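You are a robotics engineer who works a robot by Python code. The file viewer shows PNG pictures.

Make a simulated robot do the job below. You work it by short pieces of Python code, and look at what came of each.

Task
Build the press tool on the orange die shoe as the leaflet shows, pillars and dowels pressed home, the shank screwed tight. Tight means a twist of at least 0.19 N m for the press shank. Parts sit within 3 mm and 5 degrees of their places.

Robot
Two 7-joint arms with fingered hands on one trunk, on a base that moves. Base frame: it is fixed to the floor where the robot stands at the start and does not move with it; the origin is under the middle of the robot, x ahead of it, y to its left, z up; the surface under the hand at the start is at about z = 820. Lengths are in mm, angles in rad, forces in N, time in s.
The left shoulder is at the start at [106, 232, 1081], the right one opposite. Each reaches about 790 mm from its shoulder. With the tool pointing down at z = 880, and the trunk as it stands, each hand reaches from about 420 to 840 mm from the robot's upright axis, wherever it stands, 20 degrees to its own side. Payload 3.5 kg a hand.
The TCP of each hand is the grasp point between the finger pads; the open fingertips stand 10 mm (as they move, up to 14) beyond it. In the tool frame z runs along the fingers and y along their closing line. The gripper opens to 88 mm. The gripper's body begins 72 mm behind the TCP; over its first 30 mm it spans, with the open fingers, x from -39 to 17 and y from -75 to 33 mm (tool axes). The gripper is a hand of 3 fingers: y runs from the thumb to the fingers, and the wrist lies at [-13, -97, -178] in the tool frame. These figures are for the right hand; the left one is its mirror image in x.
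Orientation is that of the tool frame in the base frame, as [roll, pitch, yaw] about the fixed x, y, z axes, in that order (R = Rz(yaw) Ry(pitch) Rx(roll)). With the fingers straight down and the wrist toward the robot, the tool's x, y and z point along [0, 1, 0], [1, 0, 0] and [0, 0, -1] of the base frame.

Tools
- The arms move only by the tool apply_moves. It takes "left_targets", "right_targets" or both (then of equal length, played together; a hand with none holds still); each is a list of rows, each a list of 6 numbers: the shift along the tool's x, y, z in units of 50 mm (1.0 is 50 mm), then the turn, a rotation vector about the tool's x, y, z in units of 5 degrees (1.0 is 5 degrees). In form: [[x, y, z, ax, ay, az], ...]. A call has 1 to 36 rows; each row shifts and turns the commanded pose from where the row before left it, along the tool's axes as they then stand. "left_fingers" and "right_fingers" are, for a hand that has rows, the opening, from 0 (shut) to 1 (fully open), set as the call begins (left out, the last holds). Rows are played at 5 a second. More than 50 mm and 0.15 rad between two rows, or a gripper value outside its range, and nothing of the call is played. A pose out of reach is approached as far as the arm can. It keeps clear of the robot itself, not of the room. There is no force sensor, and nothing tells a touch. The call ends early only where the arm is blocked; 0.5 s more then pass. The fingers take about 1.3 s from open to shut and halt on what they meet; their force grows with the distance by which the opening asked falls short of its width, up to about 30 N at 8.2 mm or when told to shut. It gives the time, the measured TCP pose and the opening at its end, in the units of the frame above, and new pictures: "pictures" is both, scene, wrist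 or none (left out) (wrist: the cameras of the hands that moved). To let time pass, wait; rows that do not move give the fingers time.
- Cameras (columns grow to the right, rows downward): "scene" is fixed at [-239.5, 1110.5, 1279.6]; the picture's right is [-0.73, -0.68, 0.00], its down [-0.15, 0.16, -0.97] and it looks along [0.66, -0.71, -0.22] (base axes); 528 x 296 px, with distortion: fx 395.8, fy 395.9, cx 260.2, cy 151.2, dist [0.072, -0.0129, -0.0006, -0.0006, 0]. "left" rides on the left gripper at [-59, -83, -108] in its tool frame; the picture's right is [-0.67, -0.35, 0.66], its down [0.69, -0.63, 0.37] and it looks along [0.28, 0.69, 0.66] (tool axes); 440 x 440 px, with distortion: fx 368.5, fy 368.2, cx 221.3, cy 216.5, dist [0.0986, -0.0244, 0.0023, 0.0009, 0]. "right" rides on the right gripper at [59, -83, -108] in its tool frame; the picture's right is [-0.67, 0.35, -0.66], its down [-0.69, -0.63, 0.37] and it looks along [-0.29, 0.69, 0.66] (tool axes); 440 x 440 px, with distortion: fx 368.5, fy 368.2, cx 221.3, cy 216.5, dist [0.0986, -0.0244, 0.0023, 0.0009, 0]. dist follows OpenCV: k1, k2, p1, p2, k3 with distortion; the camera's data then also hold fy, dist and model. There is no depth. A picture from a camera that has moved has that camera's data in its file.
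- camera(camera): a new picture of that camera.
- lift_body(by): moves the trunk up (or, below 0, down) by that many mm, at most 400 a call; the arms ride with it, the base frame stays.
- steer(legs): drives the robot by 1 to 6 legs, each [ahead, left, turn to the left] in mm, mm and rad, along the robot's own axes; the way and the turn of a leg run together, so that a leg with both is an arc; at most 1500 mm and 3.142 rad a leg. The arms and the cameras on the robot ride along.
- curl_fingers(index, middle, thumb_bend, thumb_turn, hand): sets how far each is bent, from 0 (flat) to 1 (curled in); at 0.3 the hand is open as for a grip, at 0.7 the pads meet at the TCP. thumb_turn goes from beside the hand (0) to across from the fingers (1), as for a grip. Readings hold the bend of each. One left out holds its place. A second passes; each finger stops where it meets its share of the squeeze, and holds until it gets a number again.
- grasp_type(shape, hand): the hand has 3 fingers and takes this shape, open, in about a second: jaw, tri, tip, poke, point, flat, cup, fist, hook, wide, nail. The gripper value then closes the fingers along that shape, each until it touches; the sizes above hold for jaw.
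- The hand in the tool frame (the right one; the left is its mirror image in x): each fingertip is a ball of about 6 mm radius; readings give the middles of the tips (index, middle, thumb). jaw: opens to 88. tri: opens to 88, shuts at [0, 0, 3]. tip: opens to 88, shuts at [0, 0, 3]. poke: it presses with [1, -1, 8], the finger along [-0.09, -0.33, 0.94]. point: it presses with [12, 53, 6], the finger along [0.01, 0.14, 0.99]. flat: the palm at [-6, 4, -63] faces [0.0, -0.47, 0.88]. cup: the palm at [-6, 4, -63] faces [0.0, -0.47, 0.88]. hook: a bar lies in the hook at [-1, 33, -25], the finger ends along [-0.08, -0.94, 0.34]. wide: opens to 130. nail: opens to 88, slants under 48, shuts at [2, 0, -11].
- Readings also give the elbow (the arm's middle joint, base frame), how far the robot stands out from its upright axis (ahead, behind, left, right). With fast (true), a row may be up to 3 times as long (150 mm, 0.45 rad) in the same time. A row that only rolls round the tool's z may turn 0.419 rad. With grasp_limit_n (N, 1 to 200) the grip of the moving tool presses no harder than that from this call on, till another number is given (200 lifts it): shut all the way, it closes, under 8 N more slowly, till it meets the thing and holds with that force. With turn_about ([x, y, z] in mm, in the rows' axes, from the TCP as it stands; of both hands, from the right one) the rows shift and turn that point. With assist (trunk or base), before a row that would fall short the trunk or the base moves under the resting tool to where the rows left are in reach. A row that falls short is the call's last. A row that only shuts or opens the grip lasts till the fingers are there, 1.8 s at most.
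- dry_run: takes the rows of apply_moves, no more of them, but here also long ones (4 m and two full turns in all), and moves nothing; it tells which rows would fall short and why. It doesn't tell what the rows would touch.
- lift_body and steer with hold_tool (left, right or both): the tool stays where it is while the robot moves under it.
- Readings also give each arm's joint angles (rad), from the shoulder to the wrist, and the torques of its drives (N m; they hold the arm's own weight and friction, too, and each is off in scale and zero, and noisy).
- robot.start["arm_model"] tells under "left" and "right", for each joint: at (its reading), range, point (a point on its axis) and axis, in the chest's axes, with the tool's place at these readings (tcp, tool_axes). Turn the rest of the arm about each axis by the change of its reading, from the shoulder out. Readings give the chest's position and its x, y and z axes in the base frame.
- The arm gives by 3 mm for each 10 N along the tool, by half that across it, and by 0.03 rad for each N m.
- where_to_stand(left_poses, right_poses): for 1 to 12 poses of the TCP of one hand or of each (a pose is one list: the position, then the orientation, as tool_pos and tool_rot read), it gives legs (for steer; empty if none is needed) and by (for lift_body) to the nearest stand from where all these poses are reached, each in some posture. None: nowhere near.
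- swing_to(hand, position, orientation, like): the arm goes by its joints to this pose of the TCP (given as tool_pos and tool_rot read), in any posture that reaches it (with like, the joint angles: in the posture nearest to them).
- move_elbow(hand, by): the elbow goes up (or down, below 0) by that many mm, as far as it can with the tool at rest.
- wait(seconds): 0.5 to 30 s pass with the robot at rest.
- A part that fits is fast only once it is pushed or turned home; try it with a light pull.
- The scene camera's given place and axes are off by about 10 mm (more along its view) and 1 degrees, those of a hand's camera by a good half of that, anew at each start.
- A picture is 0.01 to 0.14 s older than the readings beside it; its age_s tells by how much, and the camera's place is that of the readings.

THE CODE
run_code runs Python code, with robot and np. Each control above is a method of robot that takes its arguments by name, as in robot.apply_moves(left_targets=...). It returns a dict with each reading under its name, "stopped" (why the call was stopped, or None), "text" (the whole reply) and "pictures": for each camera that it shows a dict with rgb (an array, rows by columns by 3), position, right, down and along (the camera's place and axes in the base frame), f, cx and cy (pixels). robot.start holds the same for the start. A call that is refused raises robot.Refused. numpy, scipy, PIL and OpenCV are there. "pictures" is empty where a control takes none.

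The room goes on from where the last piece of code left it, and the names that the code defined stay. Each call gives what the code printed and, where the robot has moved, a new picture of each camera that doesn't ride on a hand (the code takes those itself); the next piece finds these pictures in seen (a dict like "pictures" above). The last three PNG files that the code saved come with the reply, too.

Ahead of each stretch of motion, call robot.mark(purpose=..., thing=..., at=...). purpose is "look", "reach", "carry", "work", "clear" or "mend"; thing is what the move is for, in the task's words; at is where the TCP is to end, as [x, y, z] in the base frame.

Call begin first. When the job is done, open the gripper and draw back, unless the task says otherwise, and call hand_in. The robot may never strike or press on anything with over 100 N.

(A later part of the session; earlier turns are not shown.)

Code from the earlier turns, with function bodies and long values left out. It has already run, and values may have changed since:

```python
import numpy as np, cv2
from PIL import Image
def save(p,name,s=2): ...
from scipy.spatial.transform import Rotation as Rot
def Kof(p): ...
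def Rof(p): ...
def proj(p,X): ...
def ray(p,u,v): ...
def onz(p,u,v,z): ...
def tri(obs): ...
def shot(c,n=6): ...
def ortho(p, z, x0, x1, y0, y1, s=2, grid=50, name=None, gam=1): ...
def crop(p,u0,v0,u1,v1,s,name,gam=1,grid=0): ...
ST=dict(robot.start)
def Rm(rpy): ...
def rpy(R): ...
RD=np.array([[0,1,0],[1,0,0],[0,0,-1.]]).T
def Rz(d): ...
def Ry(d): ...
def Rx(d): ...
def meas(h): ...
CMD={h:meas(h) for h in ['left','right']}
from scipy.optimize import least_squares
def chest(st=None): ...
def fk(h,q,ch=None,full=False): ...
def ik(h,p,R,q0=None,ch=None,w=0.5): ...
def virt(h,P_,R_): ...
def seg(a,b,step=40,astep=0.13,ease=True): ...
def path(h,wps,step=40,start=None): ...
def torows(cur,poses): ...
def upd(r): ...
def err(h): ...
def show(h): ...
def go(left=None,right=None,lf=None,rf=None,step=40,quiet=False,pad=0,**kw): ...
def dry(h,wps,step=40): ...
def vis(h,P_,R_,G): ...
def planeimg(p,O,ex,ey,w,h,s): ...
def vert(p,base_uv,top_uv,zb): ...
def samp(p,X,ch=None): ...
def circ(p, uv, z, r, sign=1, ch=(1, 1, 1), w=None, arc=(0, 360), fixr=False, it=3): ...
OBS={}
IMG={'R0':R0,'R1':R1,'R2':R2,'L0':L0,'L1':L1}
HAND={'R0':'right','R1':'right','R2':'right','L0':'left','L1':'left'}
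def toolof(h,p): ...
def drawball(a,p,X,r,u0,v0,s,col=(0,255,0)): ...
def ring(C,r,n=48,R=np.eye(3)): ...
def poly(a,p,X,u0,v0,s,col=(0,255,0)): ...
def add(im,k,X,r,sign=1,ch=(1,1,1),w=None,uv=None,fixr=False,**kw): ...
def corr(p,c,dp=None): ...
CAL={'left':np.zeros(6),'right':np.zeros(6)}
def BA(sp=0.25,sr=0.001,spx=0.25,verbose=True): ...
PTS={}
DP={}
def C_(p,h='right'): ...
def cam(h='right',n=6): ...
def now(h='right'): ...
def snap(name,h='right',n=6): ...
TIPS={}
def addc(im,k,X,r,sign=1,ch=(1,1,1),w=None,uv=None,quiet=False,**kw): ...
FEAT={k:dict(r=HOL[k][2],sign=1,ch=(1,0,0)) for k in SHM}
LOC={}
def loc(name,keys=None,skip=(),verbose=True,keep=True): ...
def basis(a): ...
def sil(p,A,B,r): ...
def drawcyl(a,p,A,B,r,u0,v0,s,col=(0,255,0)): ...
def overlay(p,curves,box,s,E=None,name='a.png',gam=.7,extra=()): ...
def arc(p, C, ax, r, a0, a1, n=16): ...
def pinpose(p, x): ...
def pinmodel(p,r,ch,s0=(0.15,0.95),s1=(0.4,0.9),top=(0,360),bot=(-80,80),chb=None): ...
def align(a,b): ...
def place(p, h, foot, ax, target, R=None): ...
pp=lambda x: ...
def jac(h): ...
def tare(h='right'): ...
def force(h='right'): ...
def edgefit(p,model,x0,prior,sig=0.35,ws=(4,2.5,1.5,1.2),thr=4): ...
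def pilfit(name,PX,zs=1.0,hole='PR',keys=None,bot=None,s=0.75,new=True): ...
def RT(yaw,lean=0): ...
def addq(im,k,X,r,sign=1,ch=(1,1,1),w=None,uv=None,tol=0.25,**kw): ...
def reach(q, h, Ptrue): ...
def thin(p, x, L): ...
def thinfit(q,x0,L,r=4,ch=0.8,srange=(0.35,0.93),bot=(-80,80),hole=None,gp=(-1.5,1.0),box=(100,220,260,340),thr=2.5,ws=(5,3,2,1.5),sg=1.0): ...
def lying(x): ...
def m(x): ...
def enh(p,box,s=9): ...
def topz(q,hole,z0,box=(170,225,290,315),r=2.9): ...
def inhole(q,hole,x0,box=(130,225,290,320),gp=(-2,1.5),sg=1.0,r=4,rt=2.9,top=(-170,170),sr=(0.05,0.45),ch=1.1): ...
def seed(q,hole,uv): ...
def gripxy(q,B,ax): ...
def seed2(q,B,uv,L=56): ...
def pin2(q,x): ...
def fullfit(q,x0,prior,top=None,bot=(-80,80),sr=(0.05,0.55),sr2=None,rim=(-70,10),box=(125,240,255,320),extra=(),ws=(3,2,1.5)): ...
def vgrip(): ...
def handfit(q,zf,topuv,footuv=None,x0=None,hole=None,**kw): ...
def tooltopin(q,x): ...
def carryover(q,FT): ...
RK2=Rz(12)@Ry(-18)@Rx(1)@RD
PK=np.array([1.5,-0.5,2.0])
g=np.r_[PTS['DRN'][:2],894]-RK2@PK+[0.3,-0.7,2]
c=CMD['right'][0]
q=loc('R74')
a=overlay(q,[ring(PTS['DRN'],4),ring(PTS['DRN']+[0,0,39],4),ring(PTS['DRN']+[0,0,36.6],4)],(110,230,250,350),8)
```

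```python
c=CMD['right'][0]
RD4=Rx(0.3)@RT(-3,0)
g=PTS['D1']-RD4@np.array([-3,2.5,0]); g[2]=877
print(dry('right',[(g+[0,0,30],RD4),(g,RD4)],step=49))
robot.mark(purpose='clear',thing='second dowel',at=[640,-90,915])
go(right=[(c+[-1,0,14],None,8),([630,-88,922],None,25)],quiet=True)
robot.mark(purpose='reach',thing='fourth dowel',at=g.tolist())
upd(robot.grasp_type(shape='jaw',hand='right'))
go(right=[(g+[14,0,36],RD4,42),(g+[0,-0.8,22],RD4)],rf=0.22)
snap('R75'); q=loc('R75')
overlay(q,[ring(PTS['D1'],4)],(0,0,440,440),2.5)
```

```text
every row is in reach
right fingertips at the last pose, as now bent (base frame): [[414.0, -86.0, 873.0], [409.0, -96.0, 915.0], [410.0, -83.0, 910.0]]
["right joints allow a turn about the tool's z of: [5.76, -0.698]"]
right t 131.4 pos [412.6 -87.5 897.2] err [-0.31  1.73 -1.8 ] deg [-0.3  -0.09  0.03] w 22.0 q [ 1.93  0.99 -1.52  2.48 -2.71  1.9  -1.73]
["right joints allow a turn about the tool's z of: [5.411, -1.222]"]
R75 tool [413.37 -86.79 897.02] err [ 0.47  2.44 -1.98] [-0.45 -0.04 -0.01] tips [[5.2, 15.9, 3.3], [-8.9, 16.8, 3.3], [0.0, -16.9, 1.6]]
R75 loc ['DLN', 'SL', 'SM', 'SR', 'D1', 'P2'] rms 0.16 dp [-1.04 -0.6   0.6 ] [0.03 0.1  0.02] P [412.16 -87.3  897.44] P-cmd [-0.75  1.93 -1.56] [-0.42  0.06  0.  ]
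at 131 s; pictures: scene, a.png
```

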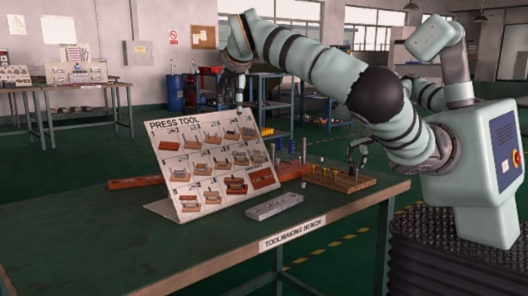

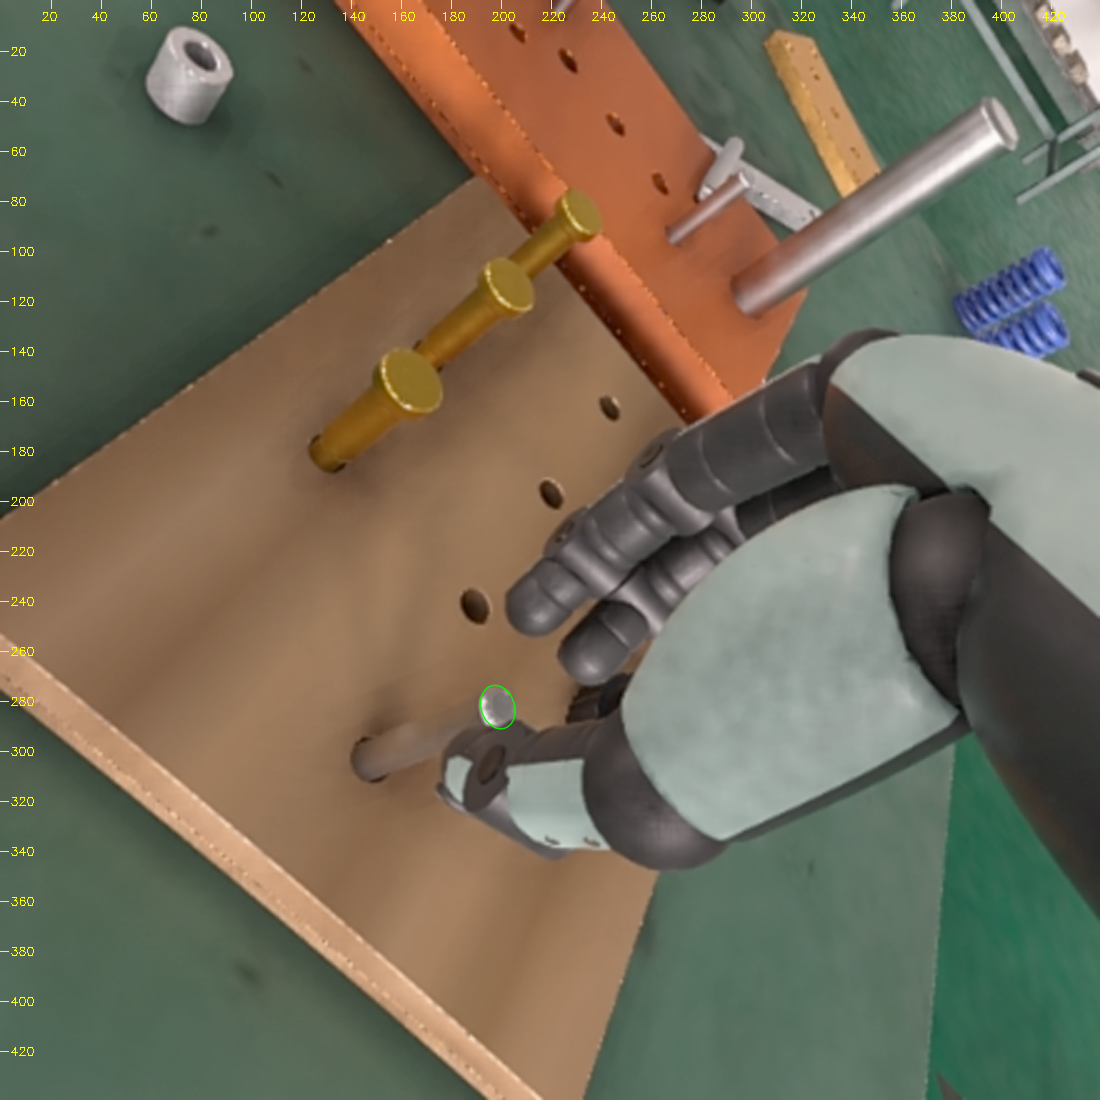

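```python
LD=57.5
g=PTS['D1']-q['R']@np.array([-3.2,3,0]); g[2]=876.5; c=reach(q,'right',g)
go(right=[(c+[0,0,-0.5],None)],step=10,quiet=True)
upd(robot.curl_fingers(index=0.702,middle=0.702,thumb_bend=0.704,hand='right')); print(ST['right_bend'],ST['right_fingertips'])
del FEAT['D1']
snap('R76'); q7=loc('R76')
a7=overlay(q7,[ring(PTS['D1'],4),ring(PTS['D1']*[1,1,0]+[0,0,837],4)],(125,240,255,320),8,name='b.png')
robot.mark(purpose='carry',thing='fourth dowel',at=[667,-2,898])
c=CMD['right'][0]
go(right=[(c+[0,0,14],None,7),(c+[0,0,32],None,18)],quiet=True)
snap('R77'); q=loc('R77')
zf=825.0+q['P'][2]-q7['P'][2]
overlay(q,[],(125,240,255,320),8)
```

```text
["right joints allow a turn about the tool's z of: [5.411, -1.222]"]
[0.67, 0.69, 0.71, 1.0] [[5.7, 6.7, 4.2], [-9.1, 7.2, 3.1], [0.4, -8.1, 3.4]]
R76 tool [411.8  -88.86 877.65] err [-1.38  1.28  0.09] [-0.44  0.14  0.13] tips [[5.7, 6.7, 4.2], [-9.1, 7.2, 3.1], [0.4, -8.1, 3.4]]
R76 loc ['P2'] rms 0.0 dp [-0.12 -0.07 -0.19] [-0.    0.02 -0.01] P [411.62 -88.94 877.43] P-cmd [-1.56  1.19 -0.14] [-0.44  0.16  0.12]
["right joints allow a turn about the tool's z of: [5.411, -1.222]"]
R77 tool [412.08 -88.67 907.84] err [-1.09  1.47 -1.73] [-0.47  0.04  0.03] tips [[6.2, 6.6, 3.3], [-8.4, 7.4, 3.9], [-0.2, -5.0, 2.3]]
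R77 loc ['DLN', 'SL', 'SM', 'SR', 'P2', 'P3'] rms 0.12 dp [ 0.1  -0.25  1.34] [-0.    0.09  0.02] P [412.02 -88.89 909.05] P-cmd [-1.15  1.24 -0.52] [-0.47  0.12  0.05]
at 135 s; pictures: scene, b.png, a.png
```

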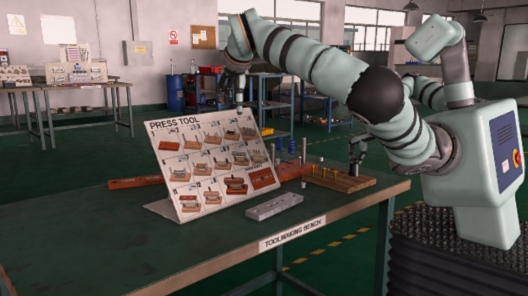

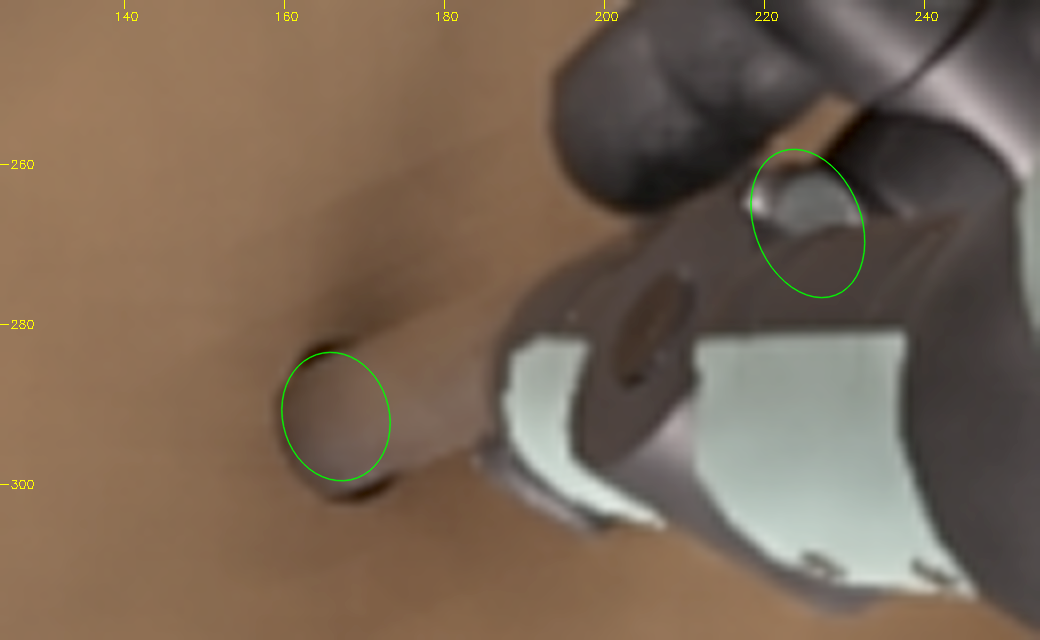

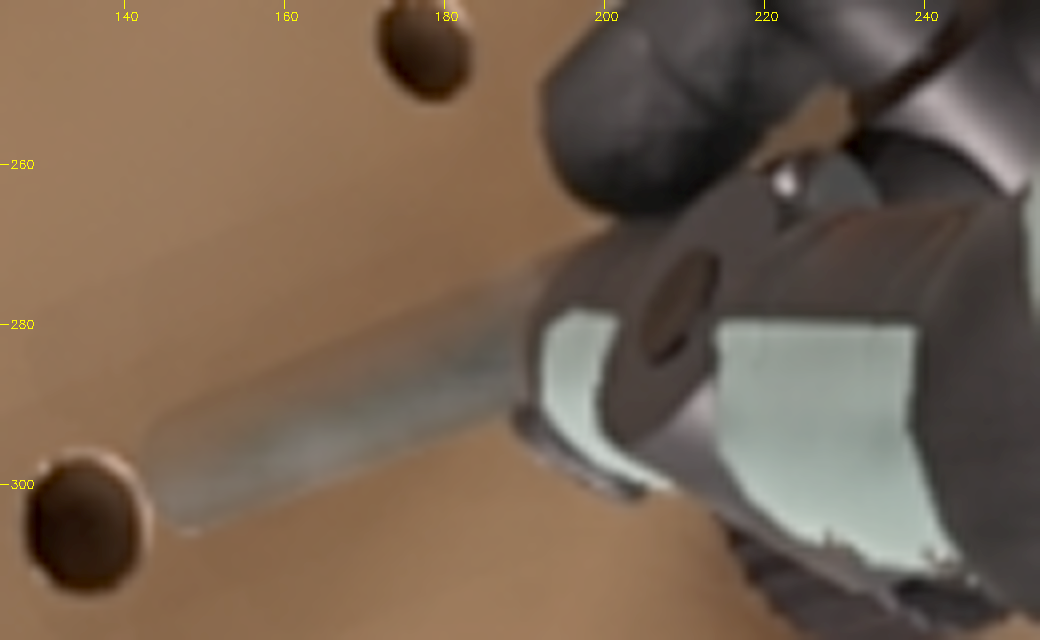

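```python
x,B,ax=handfit(q,zf,(229.7,264.5),(148.5,298)); FT=tooltopin(q,x)
P_,R_=place(q,'right',B,ax,PTS['DLN']+[0,0,3.5])
Rm_=Rot.from_rotvec(Rot.from_matrix(R_@CMD['right'][1].T).as_rotvec()*0.6).as_matrix()@CMD['right'][1]
go(right=[([598,-86,910],Rm_,40),(P_+[-7,-8,7],R_,36),(P_,R_,7)],quiet=True)
snap('R78'); q=loc('R78',skip=['DLN'])
x0,tu=carryover(q,FT)
x,B,ax=handfit(q,x0[2],tu,x0=x0,hole='DLN',ws=(5,3,2,1.5))
```

```text
foot [411.91 -88.48 856.62] tilt [ 5.98 -4.32] top [417.86 -92.78 913.65] grip [-3.04  5.21] top tool [-3.6   6.02 -4.61] foot tool [ 0.57 -0.03 52.42] e 0.25
["right joints allow a turn about the tool's z of: [1.047, -0.698]"]
R78 tool [666.73  -3.54 901.28] err [ 0.93 -0.63  0.32] [-0.2  -0.01  0.02] tips [[5.5, 4.4, 3.7], [-9.3, 6.6, 4.9], [1.2, -5.8, 3.3]]
R78 loc ['SL', 'SM', 'SR'] rms 0.16 dp [-0.83  1.29 -0.28] [ 0.11  0.07 -0.05] P [665.72  -2.13 900.73] P-cmd [-0.08  0.78 -0.22] [-0.08  0.06 -0.02]
foot [671.32  -6.26 848.68] tilt [-0.21  0.74] top [671.1   -5.52 906.17] grip [-3.03  5.31] top tool [-3.43  6.08 -4.61] foot tool [-0.4   0.24 52.51] e 0.2
foot-hole [ 1.29 -1.05  3.99]
at 138 s; pictures: scene, a.png
```

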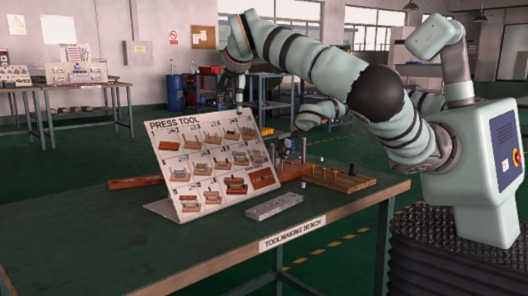

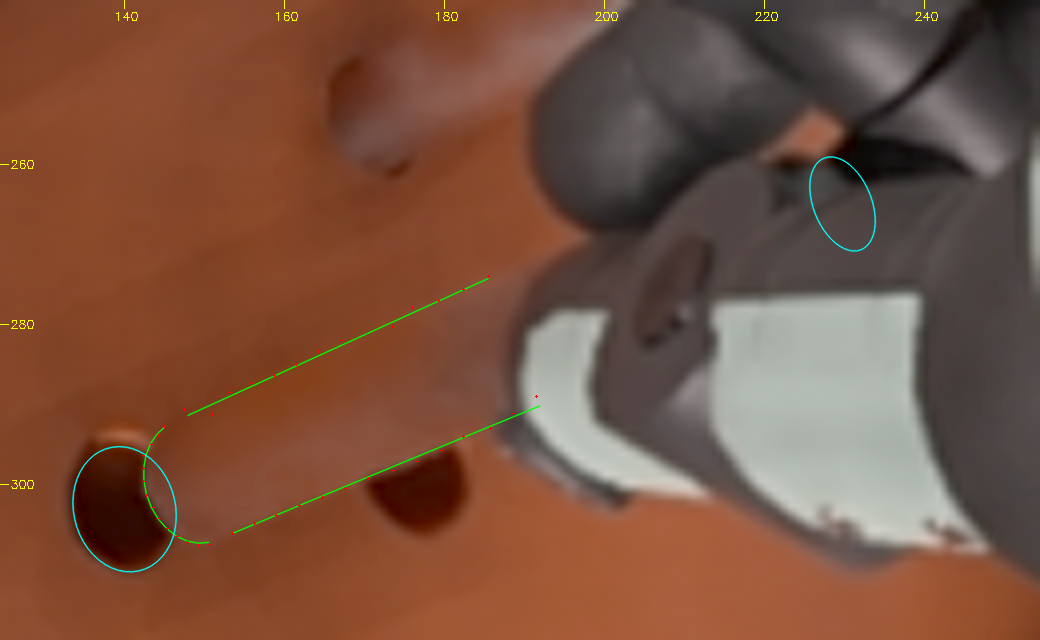

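```python
robot.mark(purpose='work',thing='fourth dowel: into the die shoe',at=[665,-1,888])
FT=tooltopin(q,x)
P_,R_=place(q,'right',B,ax,PTS['DLN']+[0.3,0.2,1.8],R=np.eye(3))
go(right=[(P_,R_)],quiet=True); tare()
snap('R79'); q=loc('R79',skip=['DLN'])
x0,tu=carryover(q,FT)
x,B,ax=handfit(q,x0[2],tu,x0=x0,hole='DLN',ws=(3,2,1.5))
```

```text
["right joints allow a turn about the tool's z of: [1.047, -0.698]"]
R79 tool [664.94  -1.73 899.23] err [ 0.14 -0.07  0.46] [-0.29 -0.1  -0.01] tips [[5.5, 4.4, 3.7], [-9.3, 6.6, 4.9], [1.2, -5.8, 3.3]]
R79 loc ['SL', 'SM', 'SR'] rms 0.12 dp [ 0.05  0.82 -0.3 ] [ 0.16  0.01 -0.04] P [664.93  -0.72 898.73] P-cmd [ 0.12  0.95 -0.04] [-0.13 -0.09 -0.05]
foot [670.73  -5.   846.7 ] tilt [-0.47  0.96] top [670.25  -4.04 904.19] grip [-2.99  5.28] top tool [-3.38  6.04 -4.62] foot tool [-0.5   0.31 52.53] e 0.18
foot-hole [0.7  0.22 2.01]
at 138 s; pictures: scene, a.png
```

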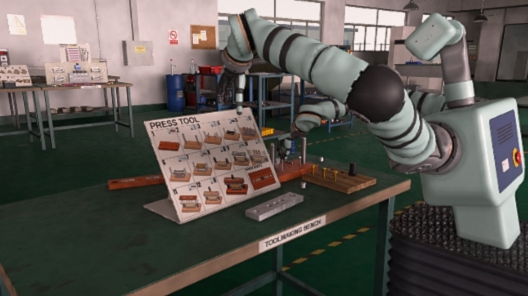

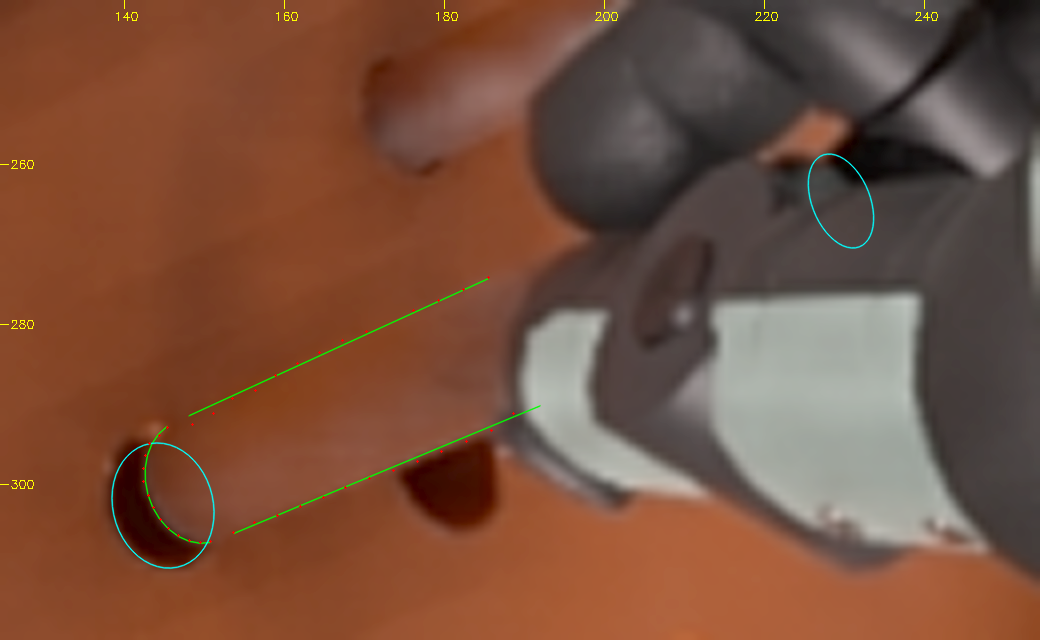

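```python
FT=tooltopin(q,x); c=CMD['right'][0]; d=np.array([-0.35,-0.1,0])
go(right=[(c+d-[0,0,5],None,1.8),(c+d+[0.5,-0.7,-10],None,2.6)],quiet=True); force()
snap('R80'); q=loc('R80',skip=['DLN']); x0,tu=carryover(q,FT); B0,T0,_=pin2(q,x0); print(B0-PTS['DLN'])
overlay(q,[ring(PTS['DLN'],4),ring(T0,2.6)],(125,240,255,320),8)
```

```text
["right joints allow a turn about the tool's z of: [1.047, -0.698]"]
force on thing ~ [-0.8 -0.3 -0.7] dtau [-1.   -0.18  0.05  0.04  0.21  0.13 -0.07]
R80 tool [665.58  -1.84 888.09] err [ 0.62  0.62 -0.68] [-0.27 -0.09  0.04] tips [[5.1, 6.2, 3.3], [-9.8, 6.9, 2.8], [-0.9, -8.1, 2.9]]
R80 loc ['SM', 'SR'] rms 0.07 dp [-0.3   0.18  0.17] [-0.    0.01 -0.04] P [665.2   -1.73 888.24] P-cmd [ 0.25  0.73 -0.53] [-0.28 -0.08 -0.  ]
[ 0.97 -0.93 -8.47]
at 140 s; pictures: scene, a.png
```

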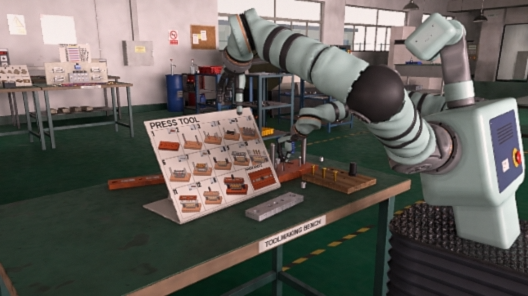

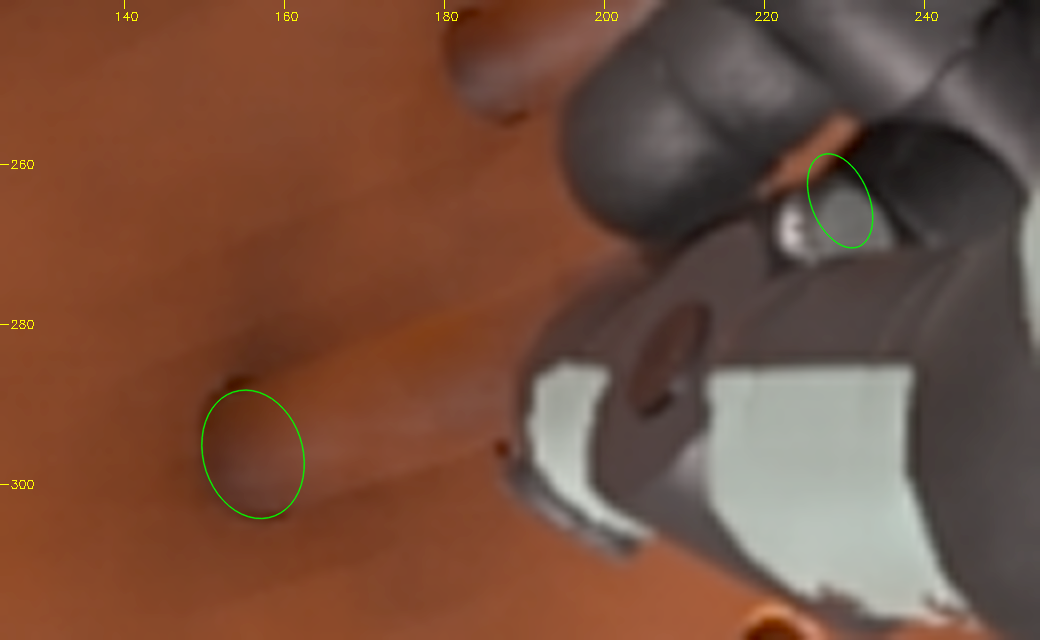

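```python
del FEAT['DLN']
c=CMD['right'][0]
RK3=Rz(0)@Ry(-18)@Rx(3)@RD
g=np.r_[PTS['DLN'][:2],905]-RK3@PK+[0,-0.7,1]
robot.mark(purpose='work',thing='fourth dowel: press home from the top',at=(g-[0,0,20]).tolist())
go(right=[(c,None),(c,None),(c+[0,0,26],None,13)],rf=0.22,quiet=True)
upd(robot.grasp_type(shape='poke',hand='right'))
go(right=[(g+[0,0,5],RK3,4),(g,RK3)],quiet=True,pad=1); tare()
snap('R81'); q=loc('R81'); print('ball',q['P']+q['R']@TIPS['R81'][0],q['P']+q['R']@PK)
a=overlay(q,[ring(PTS['DLN'],4),ring(PTS['DLN']+[0,0,49],4)],(100,230,250,360),7,name=None)
drawball(a,q,q['P']+q['R']@PK,5,100,230,7,(255,255,0)); Image.fromarray(a).save('a.png')
```

```text
["right joints allow a turn about the tool's z of: [1.047, -0.698]"]
["right joints allow a turn about the tool's z of: [1.571, -0.873]"]
R81 tool [668.33  -6.25 906.64] err [-1.58  1.27 -1.34] [-0.19  0.07 -0.07] tips [[1.7, 0.7, 1.2], [-8.0, -3.7, -39.0], [5.2, -2.3, -35.0]]
R81 loc ['SR'] rms 0.02 dp [2.01 0.6  0.63] [ 0.   -0.13  0.11] P [670.63  -5.4  907.55] P-cmd [ 0.73  2.12 -0.43] [-0.19 -0.06  0.05]
ball [671.64  -3.64 906.71] [670.75  -3.8  905.57]
at 144 s; pictures: scene, a.png
```

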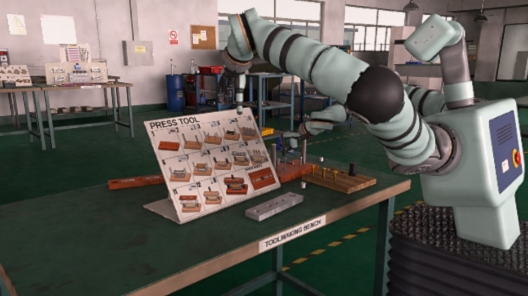

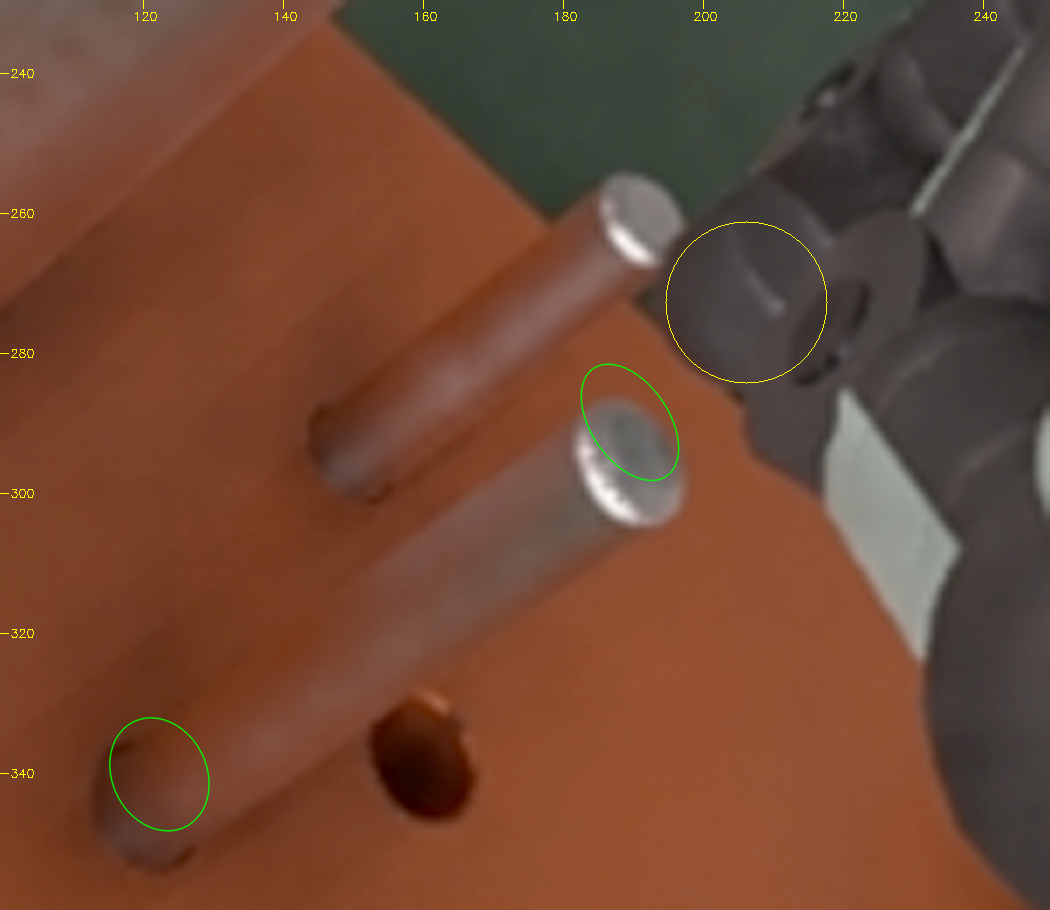

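```python
def locm(name,ob,sp=0.8,verbose=True,sig=0.3):
    h=HAND[name]; raw=IMG[name]; X=[PTS[k] if isinstance(k,str) else k for k,_ in ob]; U=np.array([u for _,u in ob],float)
    f=lambda d:np.r_[(proj(corr(raw,CAL[h],d),X)-U).ravel()/sig,d[:3]/sp,d[3:]/0.0015]
    s=least_squares(f,np.zeros(6),x_scale=[1,1,1,.003,.003,.003]); return setloc(name,s.x,'rms %.2f'%np.sqrt(np.mean((s.fun[:-6]*sig)**2)))
def setloc(name,dp,msg=''):
    h=HAND[name]; raw=IMG[name]; p=corr(raw,CAL[h],dp); P_,R_=toolof(h,raw)
    dR=Rot.from_rotvec(dp[3:]).as_matrix(); c0=corr(raw,CAL[h])['position']
    p['P']=c0+dp[:3]+dR@(P_-c0); p['R']=dR@R_; LOC[name]=p; DP[name]=dp
    print(name,msg,'dp',dp[:3],np.degrees(dp[3:]),'P',p['P'],'P-cmd',p['P']-CMD[h][0]); return p
OBS.pop('R81',None)
q=locm('R81',[('SL',(160,338)),('DLN',(121.3,345)),('DLF',(150.3,294))])
x=inhole(q,'DLN',seed(q,'DLN',(190.5,294.5)),gp=None,box=(100,230,250,360),sr=(0.15,0.8),rt=2.6,ch=1.3)
TOP=PTS['DLN']+x[2]*np.array([x[0],x[1],1]); print(TOP,q['P']+q['R']@PK)
c=reach(q,'right',np.r_[0.5*(TOP[:2]+PTS['DLN'][:2]),TOP[2]+5]-q['R']@PK); print(c-CMD['right'][0])
go(right=[(c+[0,0,2],None),(np.r_[c[:2],c[2]-(TOP[2]-882.5)-9.5],None,3.3)],pad=1); force()
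snap('R82'); q=loc('R82',keep=False); print('ball',q['P']+q['R']@TIPS['R82'][0],q['P']+q['R']@PK)
a=overlay(q,[ring(PTS['DLN'],4),ring(PTS['DLN']+[0,0,36.6],4),ring(PTS['DLF']+[0,0,36.6],4)],(110,210,250,350),7,name='b.png')
```

```text
R81 rms 0.91 dp [3.86 1.16 1.24] [ 0.03 -0.12 -0.08] P [672.29  -5.23 908.12] P-cmd [2.39 2.29 0.14]
tilt [-1.63 -0.69] top [668.58  -5.83 895.59] out 50.9 depth 5.1 e 0.35
[668.58  -5.83 895.61] [672.42  -3.63 906.14]
[-3.12 -1.89 -5.53]
right t 146.2 pos [668.3  -8.9 880.4] err [1.51 0.51 0.56] deg [-0.1  -0.12 -0.23] w 0.0 q [ 1.94  0.64 -1.74  1.55 -2.77  1.23 -1.7 ]
["right joints allow a turn about the tool's z of: [1.571, -0.873]"]
force on thing ~ [-3.   0.1 -1.9] dtau [-1.17 -1.52 -0.73  1.21  0.53  0.1  -0.09]
R82 tool [667.92  -8.74 880.21] err [1.13 0.67 0.38] [-0.22 -0.01 -0.3 ] tips [[1.4, 0.2, 2.9], [-8.0, -3.7, -39.0], [5.2, -2.3, -35.0]]
R82 loc ['SL', 'SM', 'SR'] rms 0.34 dp [0.89 0.63 2.11] [ 0.87 -0.18 -0.19] P [668.91  -7.25 881.91] P-cmd [2.12 2.17 2.08] [ 0.66 -0.19 -0.49]
ball [669.99  -5.68 879.31] [669.05  -5.62 879.95]
at 146 s; pictures: scene, a.png, b.png
```

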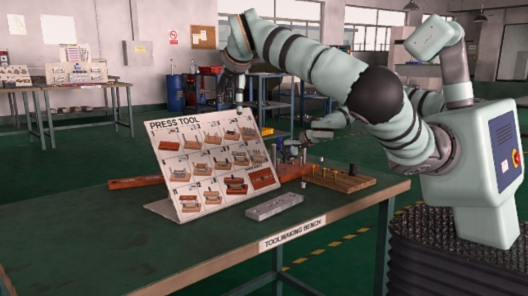

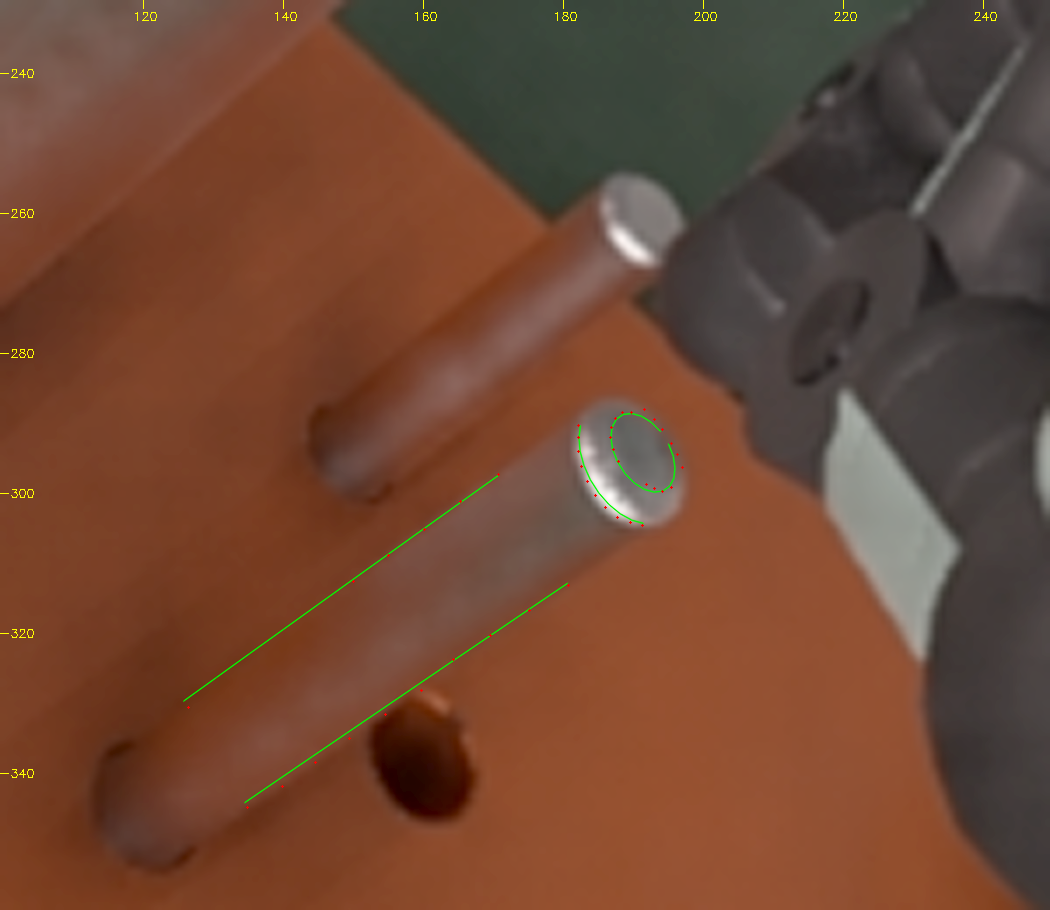

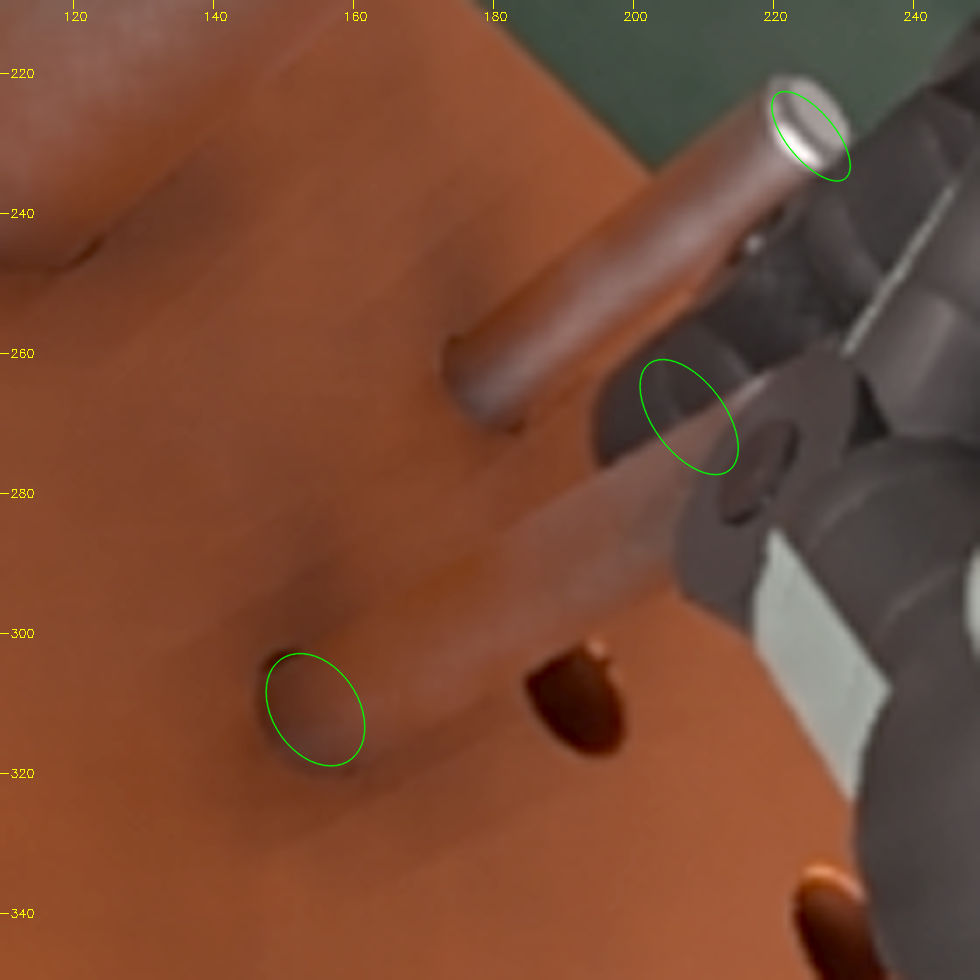

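```python
out=[]
for nm in ['R78','R80','R81','R82']:
    qq=C_(IMG[nm]); out.append(overlay(qq,[ring(PTS[k],r) for k,r in [('SL',4.7),('SM',4.7),('SR',4.7),('DLN',4),('DLF',4),('PL',10),('DRN',4),('G1',4),('B4',4),('B2',4),('Ba',8)]],(0,0,440,440),1.8,name=None))
Image.fromarray(np.vstack([np.hstack(out[:2]),np.hstack(out[2:])])).save('a.png')
```

```text
at 146 s; pictures: a.png
```

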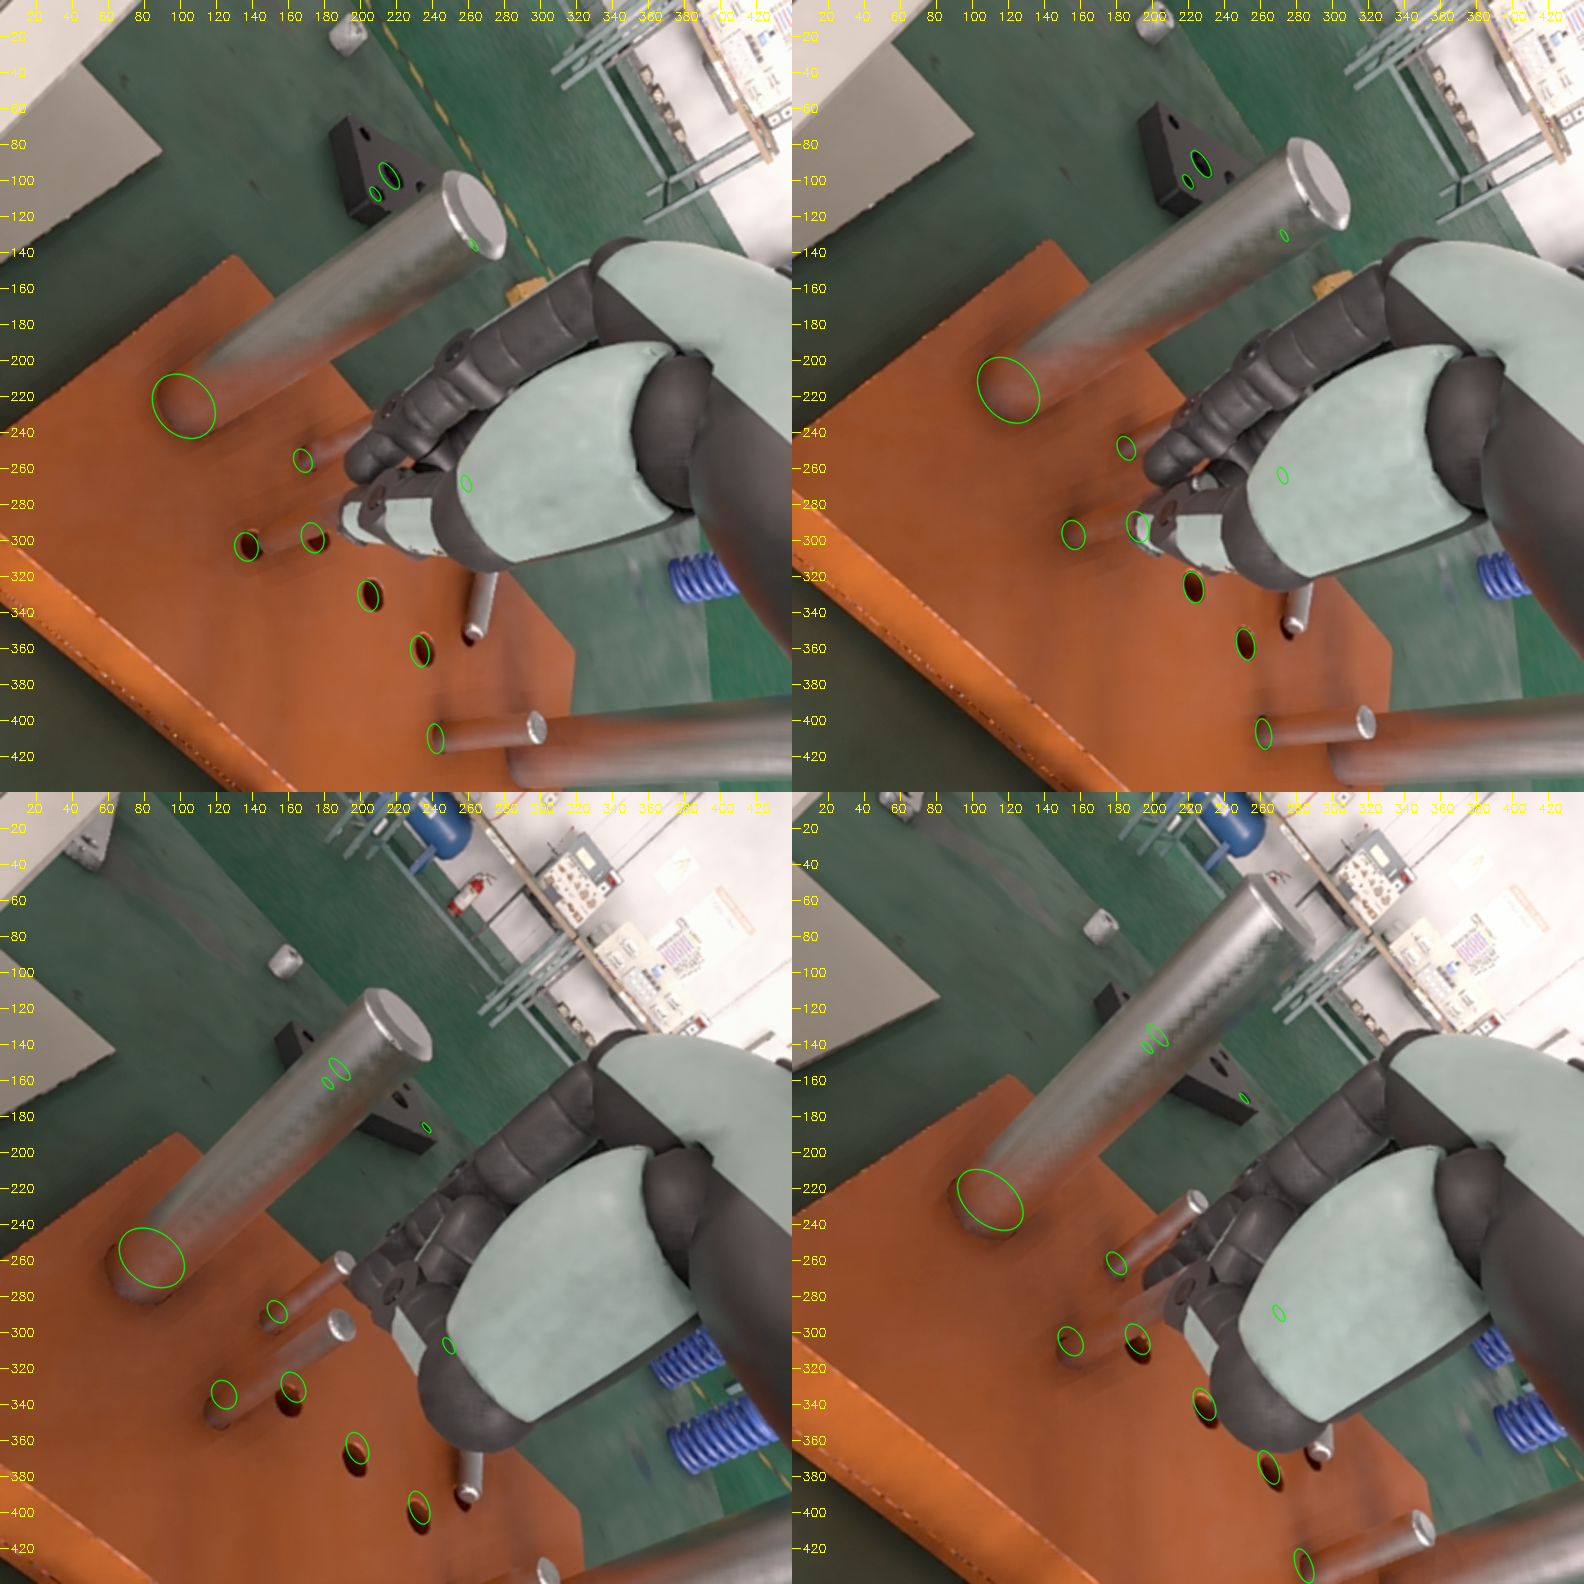

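```python
def corner(nm,uv,win=5):
    g=cv2.cvtColor(IMG[nm]['rgb'],cv2.COLOR_RGB2GRAY).astype(np.float32)
    return cv2.cornerSubPix(g,np.array([[uv]],np.float32),(win,win),(-1,-1),(3,50,1e-3))[0,0]
for nm,uv in [('R78',(89,83.5)),('R80',(101,73.5)),('R81',(63.5,143)),('R82',(82,113.5)),('R6',(128,197.5)),('R2',(107,9.5))]:
    u=corner(nm,uv); qq=C_(IMG[nm]); print(nm,u,onz(qq,*u,823),onz(LOC[nm],*u,823) if nm in LOC else '')
for nm,d in [('R81',dict(SL=(160,338),SM=(197,372),SR=(232,402))),('R82',dict(SL=(192,309),SM=(228,342),SR=(264,378)))]:
    qq=C_(IMG[nm])
    for k,uv in d.items():
        u,C,r,e=circ(qq,uv,844.67,4.7,ch=(1,0,0),w=1.5); print(nm,k,u,C-PTS[k],round(r,2),round(e,2))
ortho(C_(IMG['R81']),844.67,610,770,-130,75,5,grid=10,name='a.png',gam=.7)
ortho(C_(IMG['R82']),844.67,610,770,-130,75,5,grid=10,name='b.png',gam=.7)
```

```text
R78 [89.94 83.56] [795.2   92.23 823.  ] [793.53  93.61 823.  ]
R80 [100.94  74.31] [792.93  92.63 823.  ] [792.77  92.66 823.  ]
R81 [ 64.13 143.33] [790.97  92.91 823.  ] [797.92  94.31 823.  ]
R82 [ 82.07 113.48] [794.84  93.52 823.  ] [802.95  96.79 823.  ]
R6 [128.5  197.79] [792.9   93.58 823.  ] [795.    92.37 823.  ]
R2 [107.1    9.53] [793.81  91.84 823.  ] 
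R81 SL [159.86 338.16] [-5.53 -0.16 -0.  ] 4.79 0.07
R81 SM [196.61 370.96] [-4.52 -0.02  0.02] 4.84 0.12
R81 SR [231.93 402.85] [-3.48 -0.06  0.01] 4.82 0.09
R82 SL [191.96 309.26] [-3.3  -1.17 -0.  ] 4.66 0.18
R82 SM [229.67 344.01] [-2.19 -1.1   0.02] 4.92 0.1
R82 SR [266.28 378.46] [-1.35 -1.52  0.01] 4.81 0.14
at 146 s; pictures: a.png, b.png
```

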